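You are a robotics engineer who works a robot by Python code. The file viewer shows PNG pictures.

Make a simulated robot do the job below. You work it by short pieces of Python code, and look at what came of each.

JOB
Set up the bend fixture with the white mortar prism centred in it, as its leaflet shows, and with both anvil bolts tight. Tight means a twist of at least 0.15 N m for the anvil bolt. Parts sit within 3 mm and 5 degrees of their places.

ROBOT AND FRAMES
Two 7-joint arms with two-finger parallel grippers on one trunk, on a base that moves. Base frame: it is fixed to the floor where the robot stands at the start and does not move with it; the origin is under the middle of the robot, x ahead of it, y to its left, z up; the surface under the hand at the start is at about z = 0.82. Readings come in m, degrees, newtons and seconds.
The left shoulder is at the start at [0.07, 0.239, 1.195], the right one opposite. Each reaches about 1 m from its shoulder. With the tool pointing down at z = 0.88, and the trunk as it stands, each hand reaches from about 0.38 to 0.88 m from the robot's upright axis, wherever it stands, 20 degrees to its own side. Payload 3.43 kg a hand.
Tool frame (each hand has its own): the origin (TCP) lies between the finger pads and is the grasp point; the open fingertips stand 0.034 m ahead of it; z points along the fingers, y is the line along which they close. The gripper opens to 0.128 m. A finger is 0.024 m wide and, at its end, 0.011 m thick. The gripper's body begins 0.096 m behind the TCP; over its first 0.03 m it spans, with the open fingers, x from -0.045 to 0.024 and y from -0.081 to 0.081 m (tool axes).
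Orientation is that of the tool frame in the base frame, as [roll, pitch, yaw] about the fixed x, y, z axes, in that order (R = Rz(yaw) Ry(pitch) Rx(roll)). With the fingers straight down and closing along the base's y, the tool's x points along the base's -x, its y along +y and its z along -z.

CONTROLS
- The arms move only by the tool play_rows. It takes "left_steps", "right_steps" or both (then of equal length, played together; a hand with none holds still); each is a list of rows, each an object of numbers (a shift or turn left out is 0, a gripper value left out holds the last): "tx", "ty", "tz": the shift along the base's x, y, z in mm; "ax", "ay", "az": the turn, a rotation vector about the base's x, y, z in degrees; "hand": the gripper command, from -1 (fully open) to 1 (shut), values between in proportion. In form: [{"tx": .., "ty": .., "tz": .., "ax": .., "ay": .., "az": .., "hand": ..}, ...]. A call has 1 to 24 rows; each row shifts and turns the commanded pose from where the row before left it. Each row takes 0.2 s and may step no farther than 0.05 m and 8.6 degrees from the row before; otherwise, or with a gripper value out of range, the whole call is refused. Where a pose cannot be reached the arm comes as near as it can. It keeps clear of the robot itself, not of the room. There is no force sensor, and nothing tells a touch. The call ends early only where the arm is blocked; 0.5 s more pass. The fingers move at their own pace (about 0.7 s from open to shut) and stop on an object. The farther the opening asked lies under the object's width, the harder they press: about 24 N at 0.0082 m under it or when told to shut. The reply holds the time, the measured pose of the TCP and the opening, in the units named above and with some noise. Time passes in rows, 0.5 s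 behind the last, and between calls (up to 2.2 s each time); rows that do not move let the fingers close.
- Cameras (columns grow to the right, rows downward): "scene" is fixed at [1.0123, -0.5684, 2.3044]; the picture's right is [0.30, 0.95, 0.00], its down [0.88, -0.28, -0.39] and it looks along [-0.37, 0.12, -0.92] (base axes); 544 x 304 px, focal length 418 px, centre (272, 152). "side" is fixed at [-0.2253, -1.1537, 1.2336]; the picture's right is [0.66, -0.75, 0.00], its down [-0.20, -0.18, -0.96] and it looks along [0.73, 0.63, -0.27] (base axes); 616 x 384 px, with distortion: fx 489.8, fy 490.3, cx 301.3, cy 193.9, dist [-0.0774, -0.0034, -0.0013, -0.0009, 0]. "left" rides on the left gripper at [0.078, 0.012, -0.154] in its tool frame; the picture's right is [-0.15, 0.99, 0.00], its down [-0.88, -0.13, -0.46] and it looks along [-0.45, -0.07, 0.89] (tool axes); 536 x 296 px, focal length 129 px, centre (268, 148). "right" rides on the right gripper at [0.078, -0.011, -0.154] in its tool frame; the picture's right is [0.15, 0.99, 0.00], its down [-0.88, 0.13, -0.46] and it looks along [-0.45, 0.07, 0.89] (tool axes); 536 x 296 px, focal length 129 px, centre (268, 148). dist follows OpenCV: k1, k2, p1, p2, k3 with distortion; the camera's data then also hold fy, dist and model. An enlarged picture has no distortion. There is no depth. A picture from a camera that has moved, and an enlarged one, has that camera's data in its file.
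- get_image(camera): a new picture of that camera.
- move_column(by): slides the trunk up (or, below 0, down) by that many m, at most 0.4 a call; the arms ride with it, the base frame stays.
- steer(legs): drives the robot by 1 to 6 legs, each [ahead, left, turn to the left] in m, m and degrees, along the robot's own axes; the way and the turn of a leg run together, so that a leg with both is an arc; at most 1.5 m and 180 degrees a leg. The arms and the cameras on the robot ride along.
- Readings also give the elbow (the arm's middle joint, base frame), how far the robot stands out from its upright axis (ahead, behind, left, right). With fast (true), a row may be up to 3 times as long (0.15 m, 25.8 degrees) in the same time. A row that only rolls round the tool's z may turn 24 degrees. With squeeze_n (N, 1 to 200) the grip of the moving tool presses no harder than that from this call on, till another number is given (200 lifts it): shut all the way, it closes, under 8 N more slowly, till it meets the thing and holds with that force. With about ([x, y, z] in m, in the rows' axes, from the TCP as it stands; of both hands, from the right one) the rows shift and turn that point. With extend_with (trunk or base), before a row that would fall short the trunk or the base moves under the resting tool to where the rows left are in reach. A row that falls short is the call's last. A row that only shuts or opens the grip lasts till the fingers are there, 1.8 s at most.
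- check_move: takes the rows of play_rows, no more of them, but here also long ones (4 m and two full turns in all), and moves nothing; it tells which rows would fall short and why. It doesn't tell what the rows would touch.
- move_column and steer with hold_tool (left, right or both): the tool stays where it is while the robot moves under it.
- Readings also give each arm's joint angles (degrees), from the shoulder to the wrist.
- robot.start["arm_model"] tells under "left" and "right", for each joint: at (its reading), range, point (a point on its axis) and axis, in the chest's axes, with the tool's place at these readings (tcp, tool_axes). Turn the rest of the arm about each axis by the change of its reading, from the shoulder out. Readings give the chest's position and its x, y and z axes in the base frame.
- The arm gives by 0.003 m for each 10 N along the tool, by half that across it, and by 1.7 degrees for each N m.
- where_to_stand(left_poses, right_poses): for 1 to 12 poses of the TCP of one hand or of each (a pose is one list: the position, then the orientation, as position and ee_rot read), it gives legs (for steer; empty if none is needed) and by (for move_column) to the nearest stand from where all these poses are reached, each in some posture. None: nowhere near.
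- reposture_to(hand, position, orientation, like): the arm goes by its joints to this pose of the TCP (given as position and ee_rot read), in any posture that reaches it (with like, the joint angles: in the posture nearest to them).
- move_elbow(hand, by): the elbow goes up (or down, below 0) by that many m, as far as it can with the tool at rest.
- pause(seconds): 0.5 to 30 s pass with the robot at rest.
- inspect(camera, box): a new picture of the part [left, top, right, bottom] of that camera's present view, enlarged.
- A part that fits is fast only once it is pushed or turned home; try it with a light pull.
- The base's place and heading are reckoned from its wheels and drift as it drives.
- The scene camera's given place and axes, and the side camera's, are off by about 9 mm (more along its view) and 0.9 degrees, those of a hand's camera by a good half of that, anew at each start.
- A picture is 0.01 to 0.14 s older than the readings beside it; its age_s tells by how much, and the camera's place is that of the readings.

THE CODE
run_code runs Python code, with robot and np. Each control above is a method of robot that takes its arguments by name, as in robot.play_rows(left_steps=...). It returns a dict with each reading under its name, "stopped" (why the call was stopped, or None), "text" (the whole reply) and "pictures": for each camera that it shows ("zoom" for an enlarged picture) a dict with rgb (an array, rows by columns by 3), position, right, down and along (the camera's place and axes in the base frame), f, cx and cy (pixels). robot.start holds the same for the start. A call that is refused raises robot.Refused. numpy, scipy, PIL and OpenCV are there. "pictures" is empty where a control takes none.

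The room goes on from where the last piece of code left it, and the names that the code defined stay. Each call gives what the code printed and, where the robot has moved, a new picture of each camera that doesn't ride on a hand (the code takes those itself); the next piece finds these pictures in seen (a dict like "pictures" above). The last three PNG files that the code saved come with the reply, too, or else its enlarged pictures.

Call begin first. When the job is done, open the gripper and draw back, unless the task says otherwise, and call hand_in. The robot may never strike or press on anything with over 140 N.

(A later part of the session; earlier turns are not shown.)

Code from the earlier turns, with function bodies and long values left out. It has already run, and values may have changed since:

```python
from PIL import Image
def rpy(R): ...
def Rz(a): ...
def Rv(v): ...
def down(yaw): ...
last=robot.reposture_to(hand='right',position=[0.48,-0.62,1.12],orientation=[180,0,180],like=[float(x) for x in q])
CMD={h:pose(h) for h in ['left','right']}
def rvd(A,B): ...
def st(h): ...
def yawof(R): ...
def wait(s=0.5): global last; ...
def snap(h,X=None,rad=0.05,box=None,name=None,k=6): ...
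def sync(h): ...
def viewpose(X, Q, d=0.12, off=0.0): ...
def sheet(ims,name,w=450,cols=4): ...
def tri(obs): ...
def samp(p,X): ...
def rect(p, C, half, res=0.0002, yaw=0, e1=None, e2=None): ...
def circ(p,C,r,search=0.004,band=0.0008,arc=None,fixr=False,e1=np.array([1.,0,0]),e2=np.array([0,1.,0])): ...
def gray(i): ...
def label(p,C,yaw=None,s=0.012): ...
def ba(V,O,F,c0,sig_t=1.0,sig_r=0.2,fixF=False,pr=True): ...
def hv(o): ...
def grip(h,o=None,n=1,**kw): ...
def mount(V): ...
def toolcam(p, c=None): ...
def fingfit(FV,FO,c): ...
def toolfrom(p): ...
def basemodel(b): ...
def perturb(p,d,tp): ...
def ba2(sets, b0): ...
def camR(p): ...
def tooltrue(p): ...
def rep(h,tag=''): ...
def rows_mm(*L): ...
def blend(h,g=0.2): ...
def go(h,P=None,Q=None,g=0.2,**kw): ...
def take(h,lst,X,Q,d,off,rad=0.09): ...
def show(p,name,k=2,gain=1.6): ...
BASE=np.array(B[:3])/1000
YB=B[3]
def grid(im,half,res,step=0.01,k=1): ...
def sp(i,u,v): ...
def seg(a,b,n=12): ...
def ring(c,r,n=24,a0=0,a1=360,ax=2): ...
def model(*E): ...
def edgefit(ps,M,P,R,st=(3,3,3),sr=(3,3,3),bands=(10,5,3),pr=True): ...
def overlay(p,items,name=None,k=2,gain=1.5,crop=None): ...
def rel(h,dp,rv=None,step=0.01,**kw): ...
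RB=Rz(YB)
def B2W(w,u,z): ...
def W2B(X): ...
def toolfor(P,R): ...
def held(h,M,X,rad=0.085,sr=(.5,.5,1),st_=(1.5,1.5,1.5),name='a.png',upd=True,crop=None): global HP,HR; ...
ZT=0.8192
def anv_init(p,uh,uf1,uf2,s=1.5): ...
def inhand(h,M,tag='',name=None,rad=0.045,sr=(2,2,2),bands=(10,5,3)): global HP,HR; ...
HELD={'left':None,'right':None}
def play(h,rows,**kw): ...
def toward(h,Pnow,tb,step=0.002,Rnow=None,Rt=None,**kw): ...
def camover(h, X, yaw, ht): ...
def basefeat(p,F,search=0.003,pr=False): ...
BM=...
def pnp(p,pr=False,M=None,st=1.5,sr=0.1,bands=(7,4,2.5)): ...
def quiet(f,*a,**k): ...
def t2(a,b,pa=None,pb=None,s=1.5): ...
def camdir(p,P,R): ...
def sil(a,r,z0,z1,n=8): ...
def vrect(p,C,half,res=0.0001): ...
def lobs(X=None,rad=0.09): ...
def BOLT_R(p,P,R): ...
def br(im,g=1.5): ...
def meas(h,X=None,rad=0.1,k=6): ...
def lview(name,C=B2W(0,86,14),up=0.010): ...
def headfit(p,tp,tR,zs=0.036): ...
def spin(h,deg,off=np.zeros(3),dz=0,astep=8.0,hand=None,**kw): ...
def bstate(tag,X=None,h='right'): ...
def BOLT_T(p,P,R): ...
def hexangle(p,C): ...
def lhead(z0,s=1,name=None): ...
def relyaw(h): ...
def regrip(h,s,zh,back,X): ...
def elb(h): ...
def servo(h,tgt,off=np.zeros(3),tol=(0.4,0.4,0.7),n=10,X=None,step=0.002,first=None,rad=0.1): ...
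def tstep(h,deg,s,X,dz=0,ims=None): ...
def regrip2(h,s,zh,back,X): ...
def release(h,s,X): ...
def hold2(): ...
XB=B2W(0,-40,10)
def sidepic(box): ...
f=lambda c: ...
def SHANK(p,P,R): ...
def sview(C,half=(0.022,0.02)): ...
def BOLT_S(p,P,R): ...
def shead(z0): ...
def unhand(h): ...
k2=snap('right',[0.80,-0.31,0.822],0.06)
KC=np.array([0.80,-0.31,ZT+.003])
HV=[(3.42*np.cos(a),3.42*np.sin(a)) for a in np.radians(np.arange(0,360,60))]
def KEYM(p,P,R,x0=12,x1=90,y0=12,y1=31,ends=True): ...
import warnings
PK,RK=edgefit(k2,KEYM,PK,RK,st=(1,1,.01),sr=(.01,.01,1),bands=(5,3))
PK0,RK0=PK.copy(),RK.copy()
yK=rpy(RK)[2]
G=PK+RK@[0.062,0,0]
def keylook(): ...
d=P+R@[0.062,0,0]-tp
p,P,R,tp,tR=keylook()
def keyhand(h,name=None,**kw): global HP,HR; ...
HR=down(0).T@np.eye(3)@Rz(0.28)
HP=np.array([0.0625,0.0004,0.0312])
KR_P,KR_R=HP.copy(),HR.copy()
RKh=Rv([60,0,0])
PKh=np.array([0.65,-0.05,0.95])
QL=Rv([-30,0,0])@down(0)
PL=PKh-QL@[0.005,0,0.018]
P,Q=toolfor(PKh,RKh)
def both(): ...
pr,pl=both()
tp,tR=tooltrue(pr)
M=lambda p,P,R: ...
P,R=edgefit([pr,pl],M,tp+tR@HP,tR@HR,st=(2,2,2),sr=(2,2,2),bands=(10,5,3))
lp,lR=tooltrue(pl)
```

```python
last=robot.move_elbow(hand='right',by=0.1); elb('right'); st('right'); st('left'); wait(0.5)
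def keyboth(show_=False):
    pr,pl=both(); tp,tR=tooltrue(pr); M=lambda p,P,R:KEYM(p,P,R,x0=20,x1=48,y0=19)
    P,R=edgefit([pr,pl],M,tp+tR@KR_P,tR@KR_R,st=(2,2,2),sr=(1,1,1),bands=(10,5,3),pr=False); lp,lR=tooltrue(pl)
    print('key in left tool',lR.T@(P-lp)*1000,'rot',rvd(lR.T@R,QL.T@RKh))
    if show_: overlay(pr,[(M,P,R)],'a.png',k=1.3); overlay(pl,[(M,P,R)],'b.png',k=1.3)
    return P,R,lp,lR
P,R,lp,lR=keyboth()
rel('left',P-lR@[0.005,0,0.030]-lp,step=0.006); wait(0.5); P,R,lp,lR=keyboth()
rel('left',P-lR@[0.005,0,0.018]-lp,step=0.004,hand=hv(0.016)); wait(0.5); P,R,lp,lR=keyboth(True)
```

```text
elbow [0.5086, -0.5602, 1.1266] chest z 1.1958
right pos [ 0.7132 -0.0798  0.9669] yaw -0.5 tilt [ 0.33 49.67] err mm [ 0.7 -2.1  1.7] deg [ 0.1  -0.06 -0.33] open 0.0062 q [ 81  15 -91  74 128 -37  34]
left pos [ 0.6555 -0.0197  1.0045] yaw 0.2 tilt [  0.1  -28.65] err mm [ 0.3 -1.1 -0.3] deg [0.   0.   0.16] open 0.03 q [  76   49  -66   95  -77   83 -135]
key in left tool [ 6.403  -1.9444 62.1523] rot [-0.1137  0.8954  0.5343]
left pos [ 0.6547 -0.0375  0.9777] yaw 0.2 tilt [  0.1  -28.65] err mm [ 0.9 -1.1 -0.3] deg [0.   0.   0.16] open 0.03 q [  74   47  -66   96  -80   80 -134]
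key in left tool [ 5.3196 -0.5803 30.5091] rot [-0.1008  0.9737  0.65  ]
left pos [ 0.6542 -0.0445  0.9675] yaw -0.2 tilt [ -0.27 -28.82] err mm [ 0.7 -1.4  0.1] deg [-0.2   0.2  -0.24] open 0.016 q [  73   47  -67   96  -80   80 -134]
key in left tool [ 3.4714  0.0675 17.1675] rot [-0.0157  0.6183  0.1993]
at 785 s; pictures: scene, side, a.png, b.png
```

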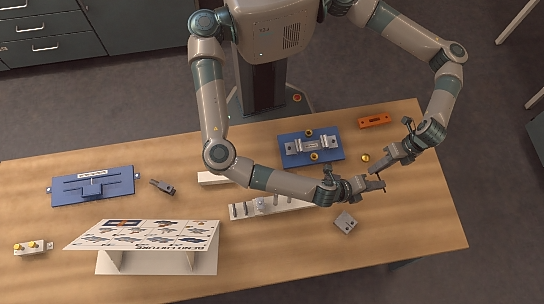

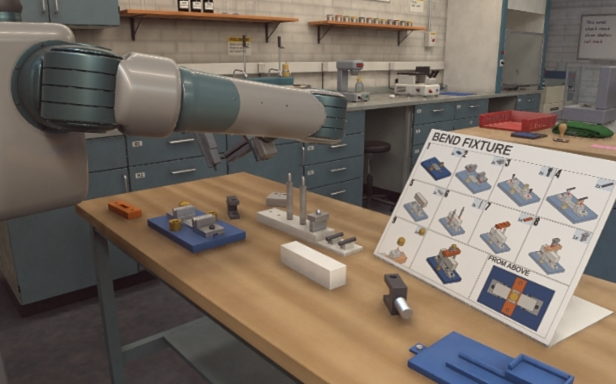

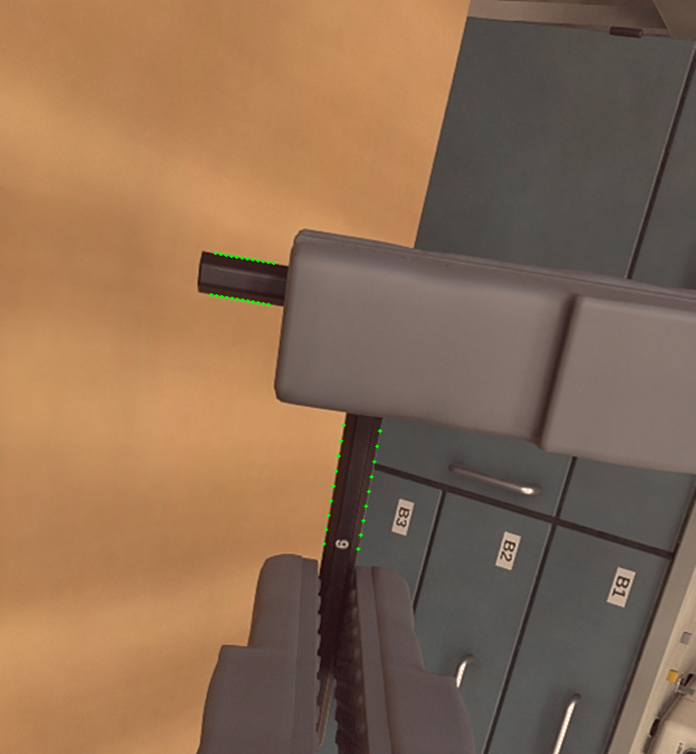

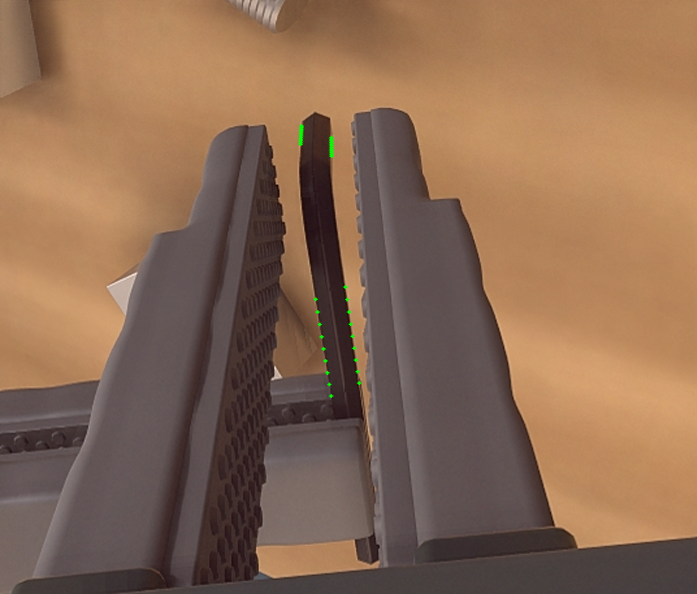

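```python
rel('left',-lR[:,0]*0.0018,step=0.0006,verbose=False); wait(0.5); P,R,lp,lR=keyboth()
play('left',[dict(hand=hv(0.009))]); grip('left',None,3); HELD['left']=last['left_opening']
P,R,lp,lR=keyboth()
HELD['right']=None; grip('right',0.024,2); rel('right',-CMD['right'][1][:,2]*0.03,step=0.008); wait(0.5)
pr,pl=both(); M=lambda p,P,R:KEYM(p,P,R,x0=20,x1=60 if p['cam']=='left' else 88,y0=19)
P,R=edgefit([pr,pl],M,P,R,st=(2,2,2),sr=(1,1,1),bands=(10,5,3)); lp,lR=tooltrue(pl); KL_P,KL_R=lR.T@(P-lp),lR.T@R
print(KL_P*1000,rvd(KL_R,QL.T@RKh),last['left_opening']); overlay(pr,[(M,P,R)],'a.png',k=1.3); overlay(pl,[(M,P,R)],'b.png',k=1.3)
```

```text
key in left tool [ 6.439  -0.1971 16.5804] rot [-0.6028  0.6991  0.3642]
left opening 0.0055
key in left tool [ 5.2023 -0.6937 15.7831] rot [ 1.011   0.6234 -1.0502]
right opening 0.0242
right pos [ 0.7116 -0.1052  0.9811] yaw -0.4 tilt [ 0.1  49.62] err mm [-0.9 -1.5  0.9] deg [ 0.    0.24 -0.23] open 0.0242 q [ 82  18 -91  76 129 -38  35]
fit [-0.93  3.29 -0.34 -4.52 -2.08 -4.16] n 118 inl 0.78 sd [0.07 0.16 0.12 0.39 0.13 0.23]
[ 6.3682  2.1967 14.6107] [5.4482 1.041  3.7656] 0.0055
at 791 s; pictures: scene, side, a.png, b.png
```

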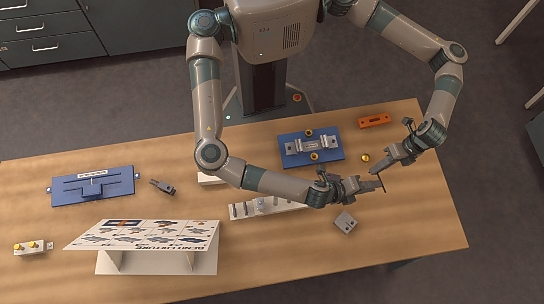

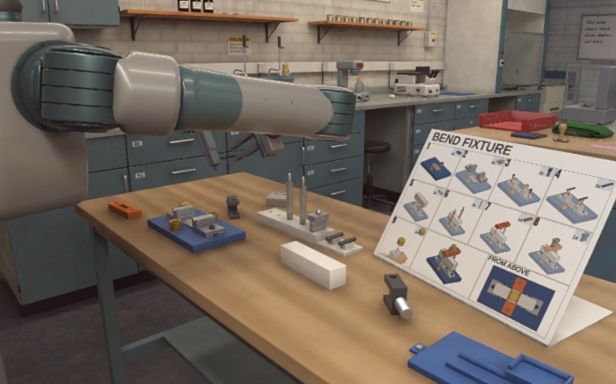

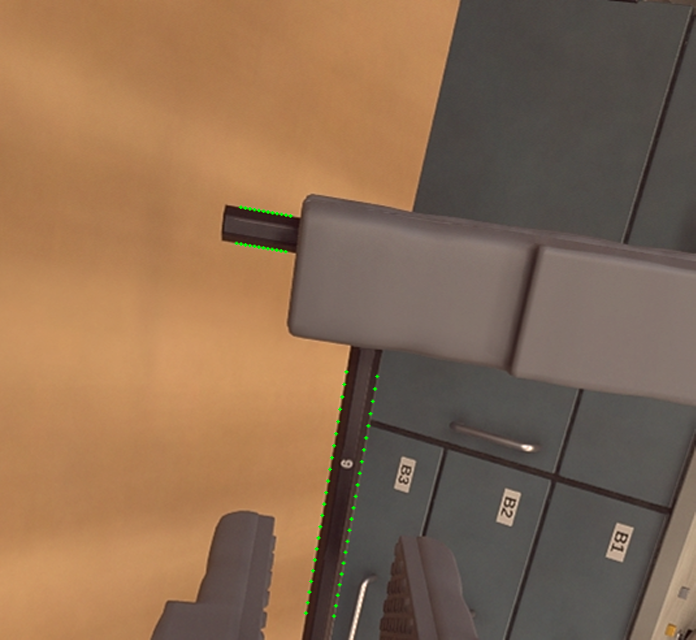

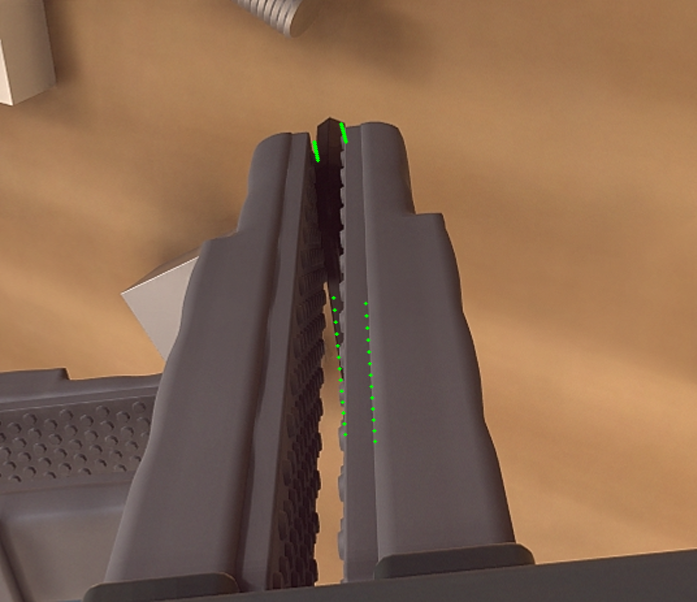

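```python
KL_P=np.array([0.0058,0,0.0162]); KL_R=QL.T@RKh
rel('right',-CMD['right'][1][:,2]*0.03+[0,0,0.05],step=0.02,verbose=False)
go('right',[0.66,-0.30,1.10],down(0),g=0.2); go('right',[0.55,-0.58,1.08],g=0.2); elb('right')
go('left',[0.62,-0.08,1.0],down(YB),step=0.02,g=0.2)
SOCK={}
ims=[]
for s in(1,-1):
    P,Q=camover('left',B2W(0,86*s,22),YB,0.085); go('left',P,Q,step=0.02,g=0.2); wait(0.5)
    p=pnp(snap('left',B2W(0,60*s,10),0.08),True); SOCK[s]=p
    ims.append(br(rect(p,B2W(0,86*s,21.9),0.008,0.00004,YB),2.5)); print(hexangle(p,B2W(0,86*s,21.9)))
Image.fromarray(np.hstack(ims)).save('a.png')
```

```text
right pos [ 0.6609 -0.3018  1.0984] yaw -0.0 tilt [-0.2  0.4] err mm [ 0.9 -1.8 -1.6] deg [ 0.4  0.2 -0. ] open 0.0242 q [ 119   17 -114   86  120  -78   60]
right pos [ 0.5457 -0.5803  1.0783] yaw -0.0 tilt [0.  0.2] err mm [-4.3 -0.3 -1.7] deg [ 0.12 -0.04  0.  ] open 0.0242 q [ 128   56 -121  114  109  -83   51]
elbow [0.308, -0.8227, 1.3457] chest z 1.1941
left pos [ 0.6212 -0.0804  0.999 ] yaw -8.3 tilt [-0.14 -0.28] err mm [ 1.2 -0.4 -1. ] deg [-0.28  0.14  0.08] open 0.0055 q [  86   34  -78  103  -91  100 -121]
left pos [ 0.552  -0.1491  0.9469] yaw -8.3 tilt [-0.14 -0.28] err mm [ 1.9 -0.7 -1.7] deg [-0.28  0.14  0.08] open 0.0055 q [  81   29  -80  114  -95   98 -105]
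fit [ 0.01  0.3  -0.84  0.02 -0.01 -0.08] n 133 inl 0.98 sd [0.02 0.03 0.08 0.06 0.06 0.02]
2.1707791321339807
left pos [ 0.5265 -0.3175  0.9455] yaw -8.3 tilt [-0.13 -0.18] err mm [ 1.4  1.1 -3.1] deg [-0.18  0.13  0.08] open 0.0055 q [ 82   7 -82 103 -96  98 -94]
fit [ 0.75 -0.72 -0.74 -0.05 -0.    0.02] n 122 inl 0.98 sd [0.02 0.03 0.08 0.07 0.06 0.03]
-22.965400255570184
at 806 s; pictures: scene, side, a.png
```

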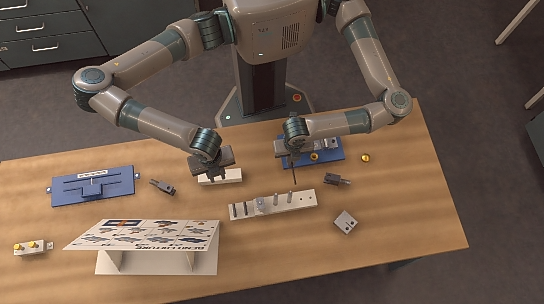

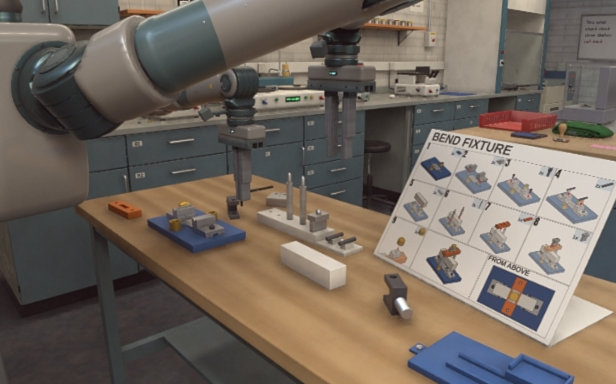

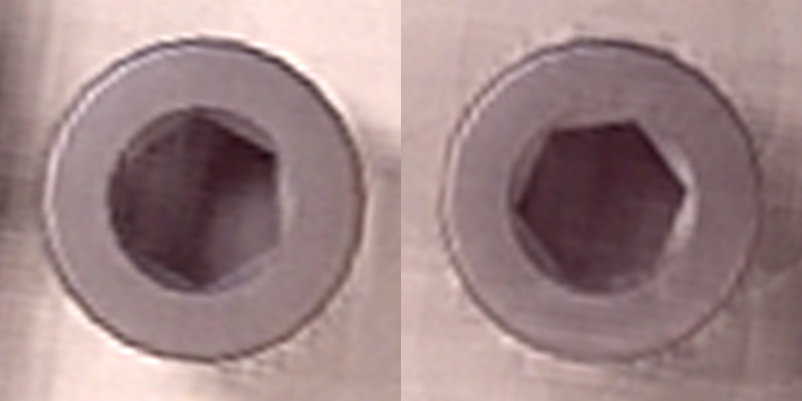

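```python
KT=np.array([0.0058,0,0.0487])
Q=down(YB+95)
go('left',B2W(0,-70,110),down(YB),step=0.02,g=0.1); go('left',None,Q,g=0.1)
go('left',B2W(0,-86,28)-Q@KT,step=0.006,g=0.1); wait(0.5)
p,tp,tR=meas('left',XB); print(W2B(tp+tR@KT),yawof(tR)-YB,np.degrees(tR[:2,2]))
def HEXR(r,z,idx=range(6)): return model(*[seg([r*np.cos(np.radians(60*i)),r*np.sin(np.radians(60*i)),z],[r*np.cos(np.radians(60*i+60)),r*np.sin(np.radians(60*i+60)),z],4) for i in idx])
def LEG(p,P,R):  # frame: tip centre, tool axes (z down)
    c=R.T@(p['position']-P)*1000; an=[np.cross([-c[0],-c[1]],[a-c[0],b-c[1]]) for a,b in HV]
    top=-9 if p['cam']=='side' else -6
    vis=[i for i in range(6) if np.cos(np.radians(60*i+30))*c[0]+np.sin(np.radians(60*i+30))*c[1]>0.25*np.hypot(c[0],c[1])]
    return model(*[seg([*HV[i],top],[*HV[i],-0.8],8) for i in(np.argmin(an),np.argmax(an))],HEXR(3.42,0,vis))
s,im=sview(B2W(0,-86,28))
Pt=tp+tR@KT
sheet([overlay(p,[(LEG,Pt,tR)],None,k=6,gain=2,crop=200),overlay(s,[(LEG,Pt,tR)],None,k=8,gain=1.6,crop=200)],'a.png',600,2)
```

```text
left pos [ 0.4497 -0.2778  0.951 ] yaw -8.5 tilt [0.06 0.4 ] err mm [ 0.3  0.6 -0.6] deg [ 0.4  -0.06 -0.12] open 0.0055 q [ 84  12 -85 120 -93  96 -81]
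left pos [ 0.4513 -0.2787  0.9511] yaw 86.6 tilt [-0.09  0.11] err mm [ 1.8 -0.4 -0.5] deg [ 0.11  0.09 -0.02] open 0.0055 q [ 83  12 -84 119 -94  98  14]
left pos [ 0.4477 -0.2876  0.9194] yaw 86.6 tilt [-0.09  0.11] err mm [0.2 0.8 1.1] deg [ 0.1   0.08 -0.02] open 0.0055 q [ 80  10 -86 118 -98  96  14]
[ -0.5631 -85.6487  28.7293] 94.8484142312097 [-0.2692  0.125 ]
at 813 s; pictures: scene, side, a.png
```

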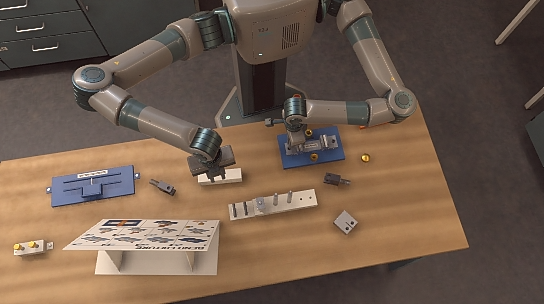

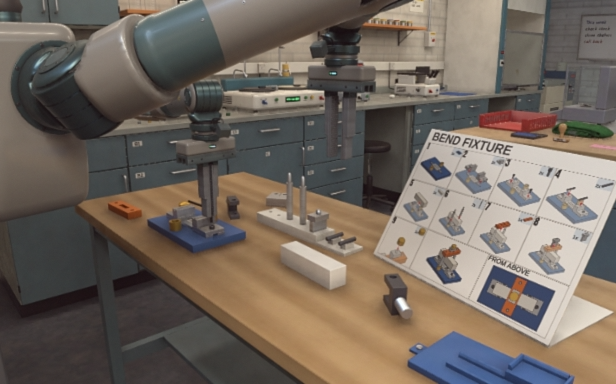

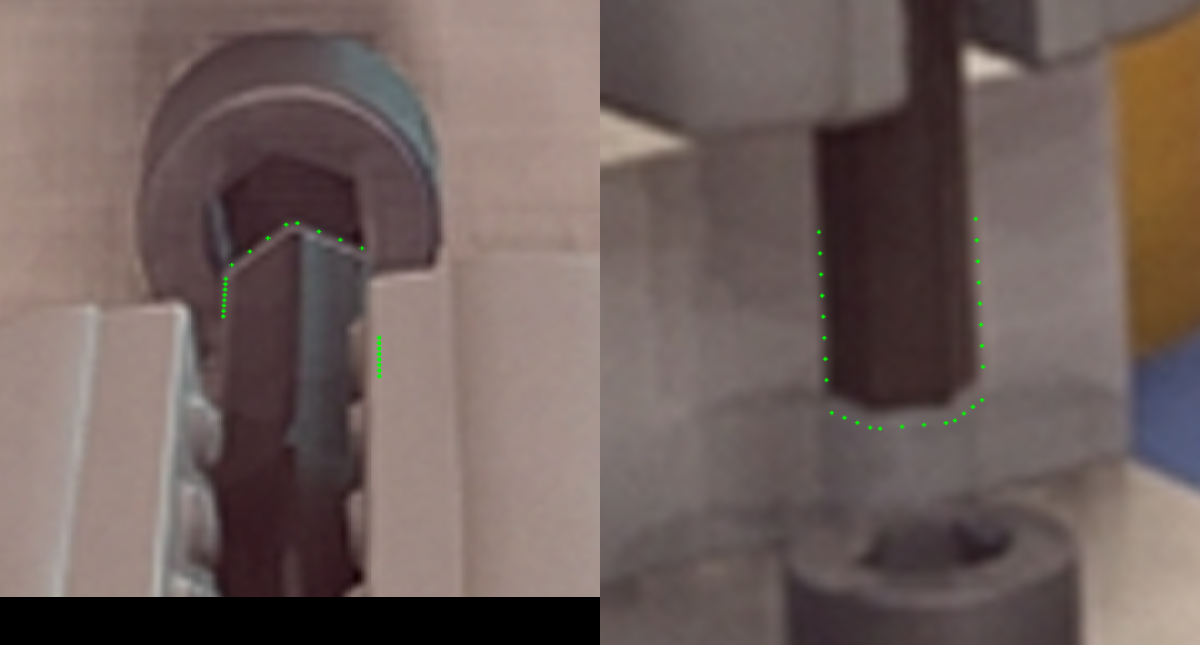

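```python
def LEG2(p,P,R):
    if p['cam']=='side': return LEG(p,P,R)
    return model(HEXR(3.42,0,[0,5]),HEXR(3.42,0,[0,5]),seg([*HV[5],-6],[*HV[5],-.8],8))
Pt,Rt=edgefit([p,s],LEG2,Pt+[0,0,0.0008],tR,st=(1,1,1),sr=(.3,.3,.1),bands=(3,2))
KT=tR.T@(Pt-tp); print(KT*1000,W2B(Pt),rvd(Rt,tR))
i0=overlay(p,[(LEG2,Pt,Rt)],None,k=6,gain=2,crop=200)
p,tp,tR=servo('left',(0,-86,23.6),KT,X=XB,first=(p,tp,tR),tol=(.22,.22,.7),n=14)
s,im=sview(B2W(0,-86,28)); Pt=tp+tR@KT
sheet([i0,overlay(p,[(LEG2,Pt,tR)],None,k=6,gain=2,crop=200),overlay(s,[(LEG2,Pt,tR)],None,k=8,gain=1.6,crop=200)],'a.png',500,3)
```

```text
fit [-0.29 -0.28  0.19 -0.04 -0.1  -0.  ] n 52 inl 0.96 sd [0.07 0.07 0.11 0.3  0.29 0.1 ]
[ 6.0978  0.2745 47.7082] [ -0.8065 -85.9701  29.7219] [-0.0374 -0.0986 -0.001 ]
  at [ -0.81 -85.97  29.72] tilt [-0.27  0.12] yaw 94.85 try 0
  at [ -1.2  -86.13  23.61] tilt [-0.32  0.15] yaw 94.87 try 1
  at [ -0.93 -85.78  22.81] tilt [-0.32  0.07] yaw 94.87 try 2
  at [ -0.34 -85.95  24.96] tilt [-0.32  0.12] yaw 94.89 try 3
  at [  0.09 -86.82  24.12] tilt [-0.33  0.06] yaw 94.89 try 4
  at [  0.38 -86.44  23.29] tilt [-0.34  0.01] yaw 94.89 try 5
  at [  0.4  -86.46  23.16] tilt [-0.31  0.17] yaw 94.89 try 6
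  at [ -0.24 -85.86  24.28] tilt [-0.34  0.12] yaw 94.88 try 7
at 822 s; pictures: scene, side, a.png
```

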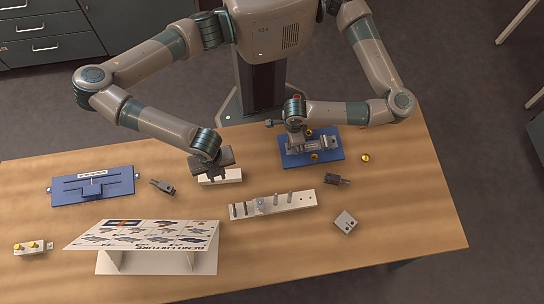

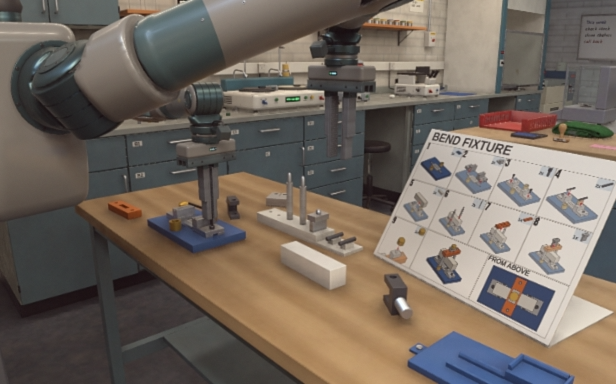

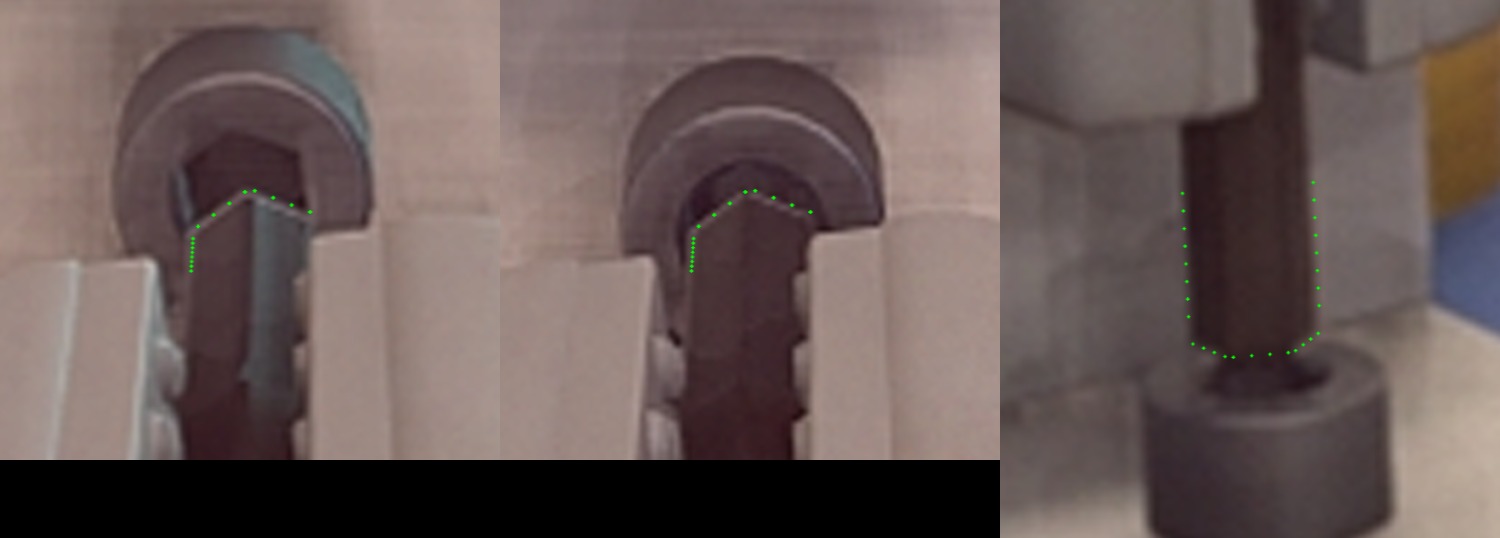

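```python
def kstate(tag,X,s=-1):
    wait(0.5); p,tp,tR=meas('left',X); b=W2B(tp+tR@KT)
    print(tag,'tip',np.round(b,2),'yaw %.2f'%(yawof(tR)-YB),'true-cmd',np.round(RB.T@(tp-CMD['left'][0])*1000,1),'lag %.2f'%rvd(tR,CMD['left'][1])[2],'open',last['left_opening']); return p,tp,tR
def kshow(p,tp,tR):
    s,im=sview(B2W(0,-86,28)); Pt=tp+tR@KT
    return [overlay(p,[(LEG2,Pt,tR)],None,k=6,gain=2,crop=200),overlay(s,[(LEG2,Pt,tR)],None,k=8,gain=1.6,crop=200)]
p,tp,tR=kstate('before',XB)
rel('left',RB@[0.00015,-0.0001,-0.0042],step=0.0006,verbose=False); p,tp,tR=kstate('down',XB)
sheet(kshow(p,tp,tR),'a.png',500,2)
```

```text
before tip [ -0.24 -85.85  24.24] yaw 94.89 true-cmd [-1.1 -0.6  1.5] lag -0.11 open 0.0055
down tip [ -0.22 -86.19  20.08] yaw 94.91 true-cmd [-1.3 -0.7  1.5] lag -0.09 open 0.0055
at 825 s; pictures: scene, side, a.png
```

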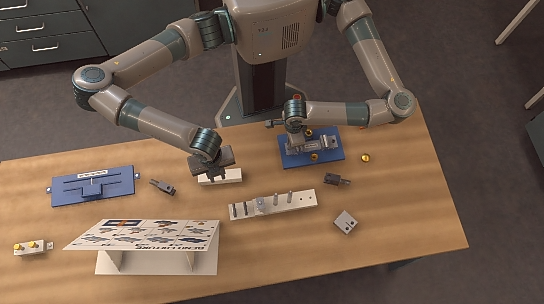

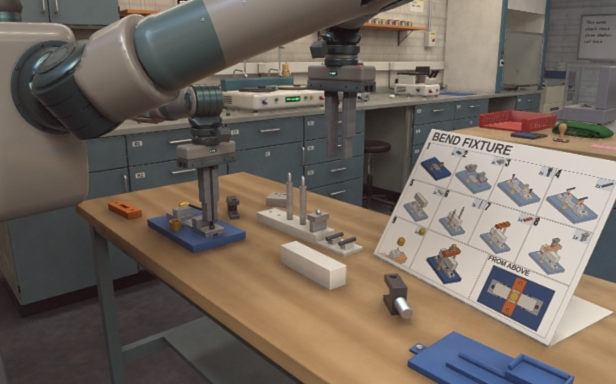

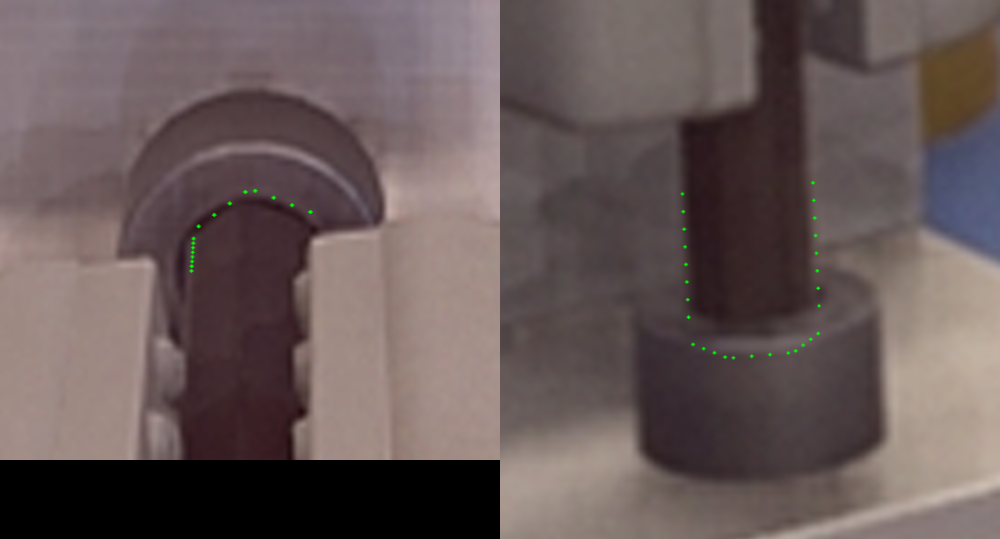

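```python
rel('left',RB@[0.0002,0.0001,-0.0024],step=0.0006,verbose=False); p,tp,tR=kstate('down',XB); L0=rvd(tR,CMD['left'][1])[2]
def kturn(X,steps,L0,stop=0.55):
    for d in steps:
        spin('left',d,KT,astep=1.0); p,tp,tR=kstate('turn %g'%d,X)
        lag=rvd(tR,CMD['left'][1])[2]-L0; print('     twist ~%.2f N m'%(lag/1.7))
        if lag>stop or last['left_opening']>0.0064: break
    return p,tp,tR
p,tp,tR=kturn(XB,[-3]*8,L0)
sheet(kshow(p,tp,tR),'a.png',500,2)
```

```text
down tip [ -0.26 -86.28  18.52] yaw 94.86 true-cmd [-1.5 -0.8  2.3] lag -0.14 open 0.0055
turn -3 tip [ -0.19 -86.32  17.61] yaw 92.00 true-cmd [-1.7 -1.1  1.4] lag 0.01 open 0.0055
     twist ~0.09 N m
turn -3 tip [ -0.25 -86.41  17.59] yaw 89.20 true-cmd [-2.  -1.3  1.4] lag 0.20 open 0.0055
     twist ~0.20 N m
turn -3 tip [ -0.28 -86.42  17.71] yaw 86.06 true-cmd [-1.7 -1.1  1.5] lag 0.06 open 0.0055
     twist ~0.12 N m
turn -3 tip [ -0.44 -83.37  17.26] yaw 82.93 true-cmd [-2.4  2.   1.1] lag -0.06 open 0.0055
     twist ~0.05 N m
turn -3 tip [ -0.11 -86.36  17.61] yaw 80.04 true-cmd [-1.7 -1.1  1.4] lag 0.04 open 0.0055
     twist ~0.11 N m
turn -3 tip [ -0.36 -83.49  17.01] yaw 77.09 true-cmd [-2.5  2.1  0.8] lag 0.10 open 0.0055
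     twist ~0.14 N m
turn -3 tip [ -0.15 -86.29  17.74] yaw 74.14 true-cmd [-1.8 -0.8  1.5] lag 0.15 open 0.0055
     twist ~0.17 N m
turn -3 tip [ -0.26 -86.29  17.54] yaw 71.49 true-cmd [-1.9 -1.   1.4] lag 0.50 open 0.0055
     twist ~0.37 N m
at 838 s; pictures: scene, side, a.png
```

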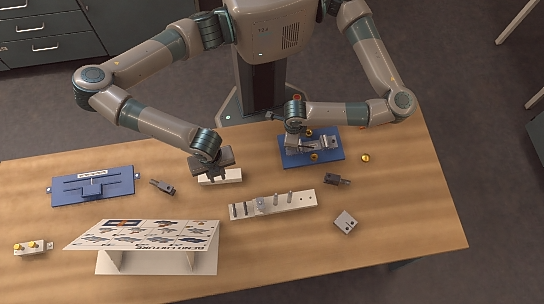

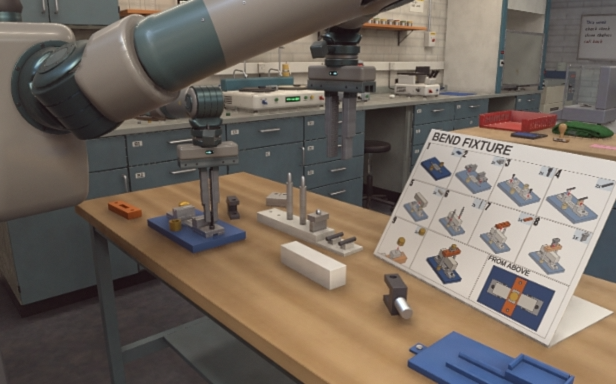

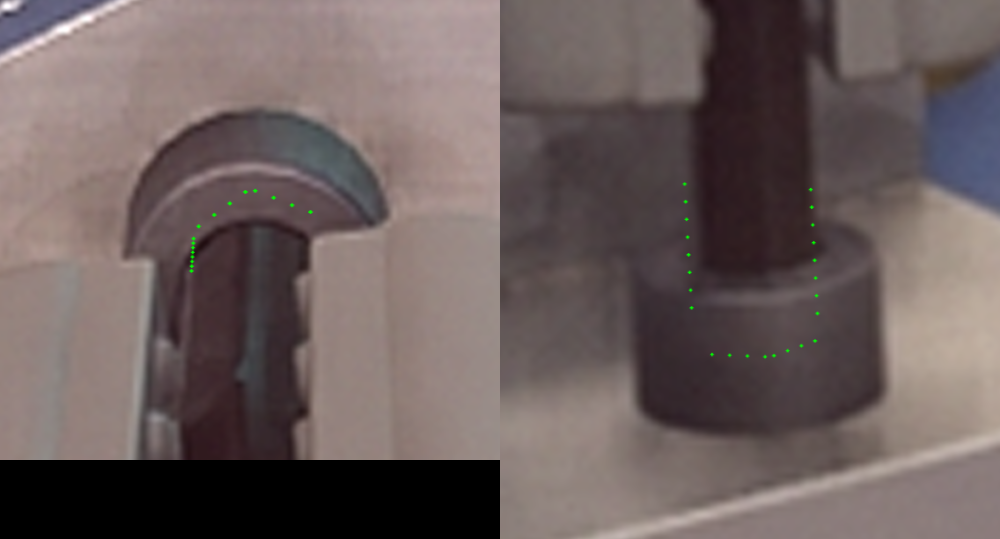

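```python
p,tp,tR=kturn(XB,[-1.5]*3,L0,stop=0.85)
sheet(kshow(p,tp,tR),'a.png',500,2); print(W2B(lobs()['position']) if False else '')
pw=snap('left',XB,0.1); print('base in world',edgefit(pw,BM,BASE,RB,st=(1.5,1.5,1.5),sr=(.1,.1,1),bands=(7,4,2.5))[0])
```

```text
turn -1.5 tip [ -0.22 -86.4   17.62] yaw 69.89 true-cmd [-1.9 -1.   1.4] lag 0.40 open 0.0055
     twist ~0.31 N m
turn -1.5 tip [ -0.21 -86.3   17.67] yaw 68.28 true-cmd [-1.9 -1.   1.5] lag 0.28 open 0.0056
     twist ~0.25 N m
turn -1.5 tip [ -0.15 -86.29  17.78] yaw 67.00 true-cmd [-1.7 -0.7  1.6] lag 0.51 open 0.0056
     twist ~0.38 N m

fit [ 0.56  0.34 -0.2   0.04  0.01 -0.  ] n 119 inl 0.82 sd [0.03 0.05 0.08 0.06 0.06 0.03]
base in world [ 0.4602 -0.2088  0.8414]
at 842 s; pictures: scene, side, a.png
```

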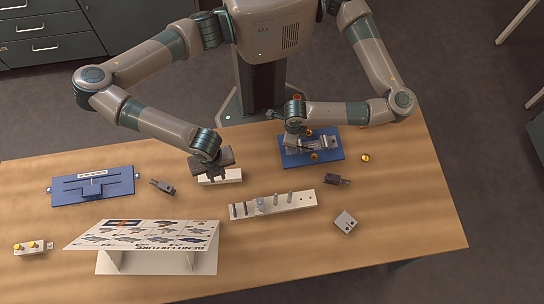

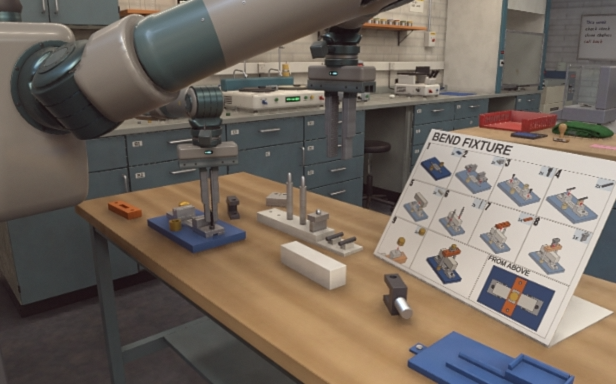

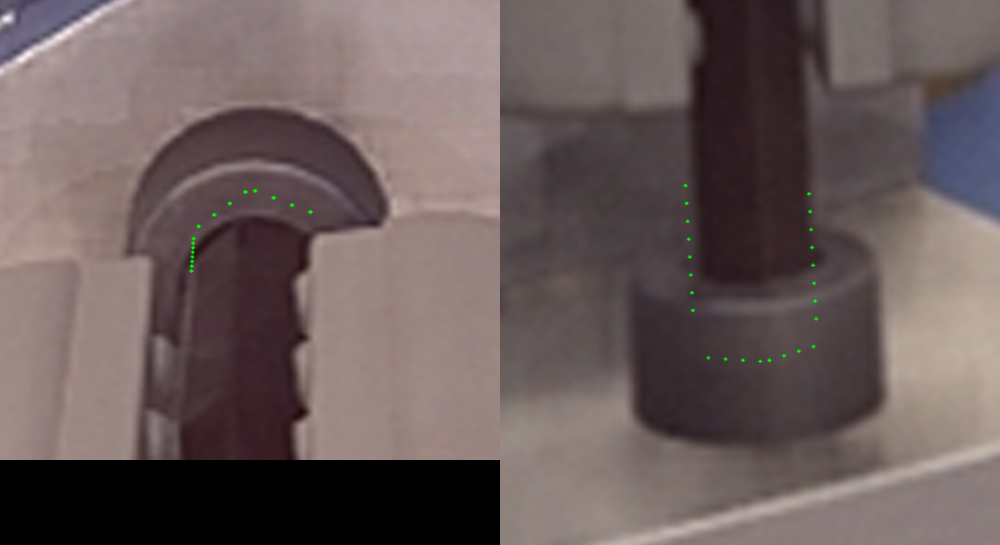

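```python
def kturn(X,steps,L0,stop=0.9,so=0.0060):
    for d in steps:
        spin('left',d,KT,astep=1.0); p,tp,tR=kstate('turn %g'%d,X)
        lag=rvd(tR,CMD['left'][1])[2]-L0; print('     twist ~%.2f N m'%(lag/1.7))
        if lag>stop or last['left_opening']>=so: break
    return p,tp,tR
p,tp,tR=kturn(XB,[-2]*6,L0)
sheet(kshow(p,tp,tR),'a.png',500,2)
```

```text
turn -2 tip [ -0.54 -83.85  15.02] yaw 64.74 true-cmd [-2.4  1.2 -1.1] lag 0.25 open 0.0056
     twist ~0.23 N m
turn -2 tip [ -0.27 -86.31  17.72] yaw 62.58 true-cmd [-1.6 -0.9  1.5] lag 0.08 open 0.0056
     twist ~0.13 N m
turn -2 tip [ -0.32 -86.24  17.43] yaw 60.77 true-cmd [-1.7 -1.1  1.3] lag 0.28 open 0.0056
     twist ~0.25 N m
turn -2 tip [ -0.37 -84.38  16.44] yaw 58.83 true-cmd [-2.   1.3  0.2] lag 0.34 open 0.0056
     twist ~0.28 N m
turn -2 tip [ -0.24 -86.19  17.65] yaw 56.80 true-cmd [-1.6 -0.7  1.4] lag 0.30 open 0.0056
     twist ~0.26 N m
turn -2 tip [ -0.27 -86.18  17.69] yaw 54.78 true-cmd [-1.7 -0.8  1.5] lag 0.29 open 0.0056
     twist ~0.25 N m
at 850 s; pictures: scene, side, a.png
```

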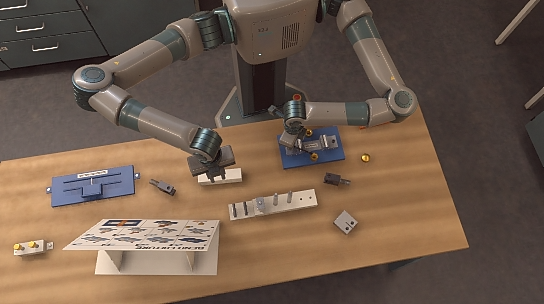

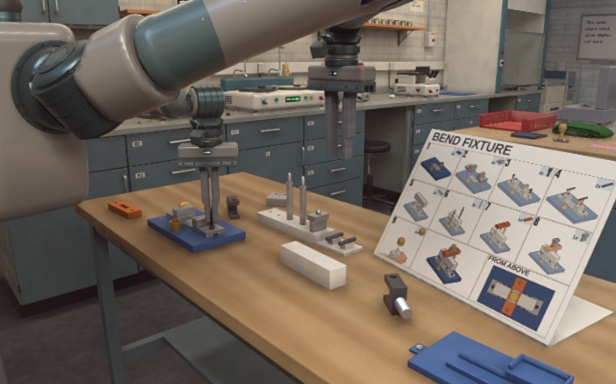

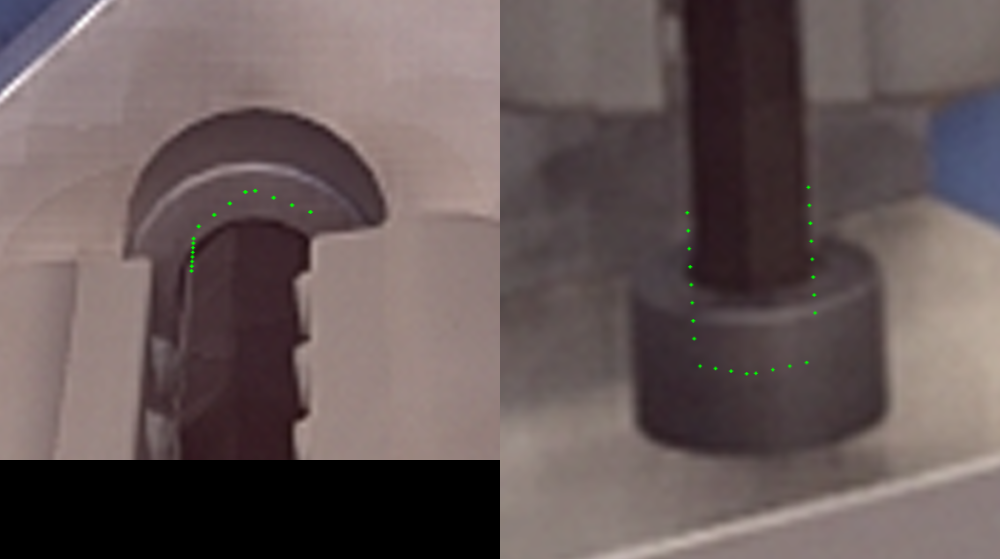

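```python
def sq(h,n):
    play(h,[dict(hand=1.0)]*3,squeeze_n=n); print('squeeze',n,'opening',last[h+'_opening'])
sq('left',10); p,tp,tR=kstate('sq10',XB)
for k in range(3):
    spin('left',-2,KT,astep=.7); p,tp,tR=kstate('turn',XB)
    if last['left_opening']>0.0068: break
sheet(kshow(p,tp,tR),'a.png',500,2)
```

```text
squeeze 10 opening 0.0058
sq10 tip [ -0.38 -84.52  15.45] yaw 54.57 true-cmd [-1.8  0.7 -0.7] lag 0.07 open 0.0058
turn tip [ -0.36 -85.95  17.67] yaw 52.76 true-cmd [-1.9 -0.4  1.5] lag 0.27 open 0.0065
turn tip [ -0.62 -85.63  17.67] yaw 50.74 true-cmd [-2.2 -0.4  1.5] lag 0.24 open 0.0069
at 854 s; pictures: scene, side, a.png
```

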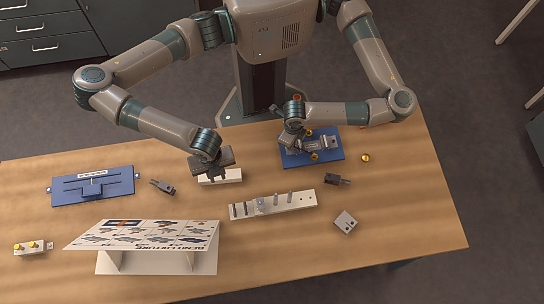

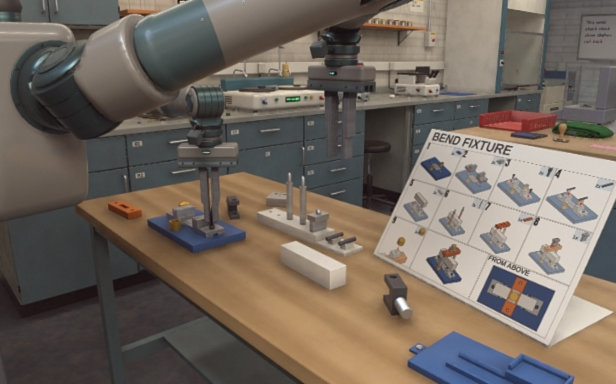

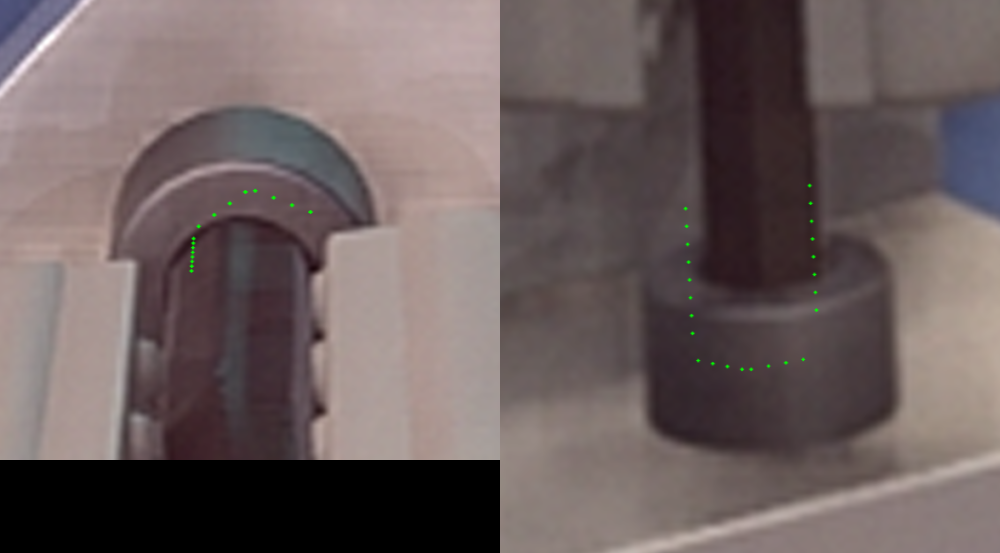

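```python
for n in(12,14,17,20,200):
    sq('left',n); wait(1.0); print('   after wait',last['left_opening'])
p,tp,tR=kstate('full',XB)
sheet(kshow(p,tp,tR),'a.png',500,2)
```

```text
squeeze 12 opening 0.0069
   after wait 0.0069
squeeze 14 opening 0.0067
   after wait 0.0067
squeeze 17 opening 0.0067
   after wait 0.0066
squeeze 20 opening 0.0056
   after wait 0.0055
squeeze 200 opening 0.0055
   after wait 0.0055
full tip [ -0.35 -86.09  17.63] yaw 50.91 true-cmd [-2.  -0.9  1.5] lag 0.41 open 0.0055
at 863 s; pictures: scene, side, a.png
```

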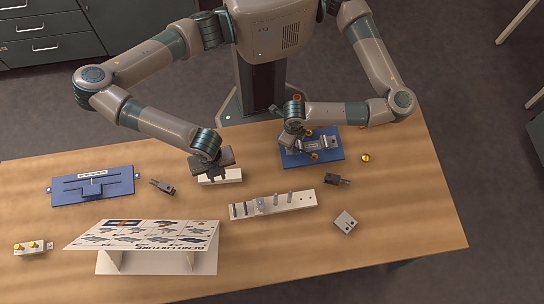

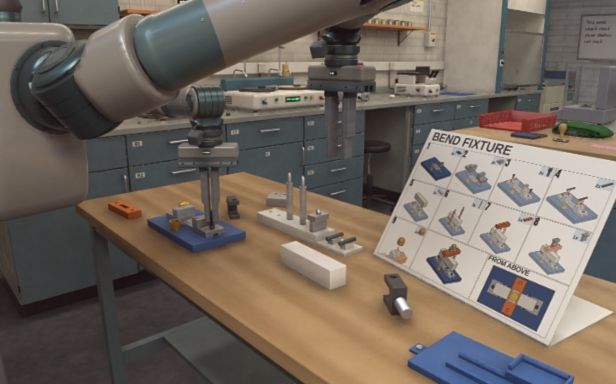

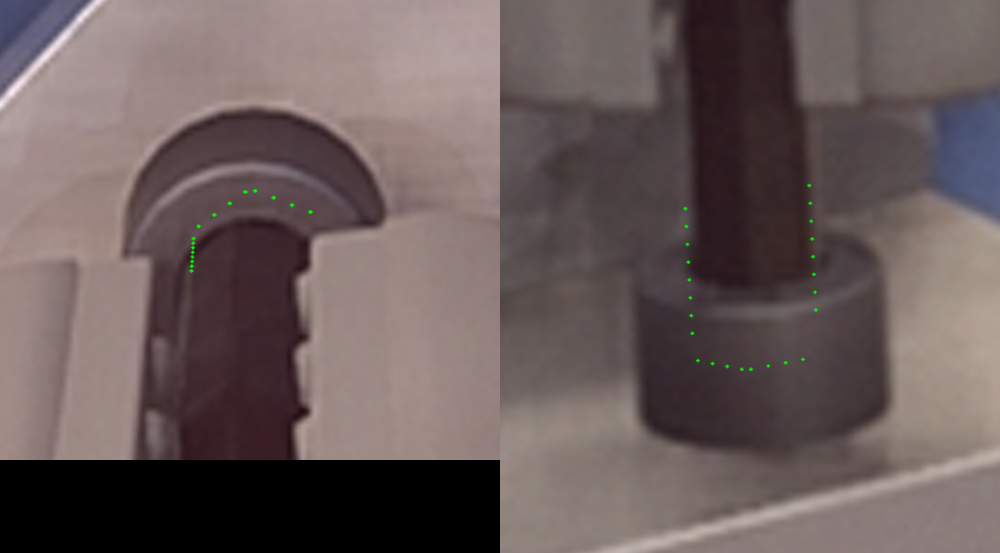

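```python
for k in range(2): spin('left',1.2,KT,astep=.6); p,tp,tR=kstate('back',XB)
rel('left',[0,0,0.008],step=0.0008,verbose=False); p,tp,tR=kstate('out',XB)
sheet(kshow(p,tp,tR),'a.png',500,2)
rel('left',[0,0,0.025],step=0.008,verbose=False)
def socket(s,yaw):
    P,Q=camover('left',B2W(0,86*s,22),YB+yaw,0.085); go('left',P,Q,step=0.02,g=0.2); wait(0.5)
    p=pnp(snap('left',B2W(0,60*s,10),0.08),True); print(hexangle(p,B2W(0,86*s,21.9)))
    return br(rect(p,B2W(0,86*s,21.9),0.008,0.00004,YB),2.5)
Image.fromarray(socket(-1,75)).save('b.png'); print(shead(14)[1])
```

```text
back tip [ -0.35 -84.75  16.6 ] yaw 51.73 true-cmd [-2.2  0.4  0.5] lag 0.03 open 0.0054
back tip [ -0.22 -86.14  17.58] yaw 52.97 true-cmd [-1.7 -0.8  1.4] lag 0.08 open 0.0054
out tip [  0.36 -84.61  22.88] yaw 52.95 true-cmd [-1.   0.5 -1.3] lag 0.05 open 0.0054
left pos [ 0.4916 -0.2235  0.9482] yaw 66.3 tilt [0.04 0.09] err mm [ 0.7  1.7 -0.4] deg [ 0.09 -0.04 -0.32] open 0.0054 q [ 84  20 -85 119 -94  96 -15]
fit [ 0.6   2.53  0.19 -0.    0.02  0.07] n 123 inl 0.90 sd [0.03 0.03 0.11 0.07 0.07 0.03]
-2.3793812963705943
   side cam: head underside [ -0.   -85.99  14.1 ]
14.101208236128482
at 871 s; pictures: scene, side, a.png, b.png
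```

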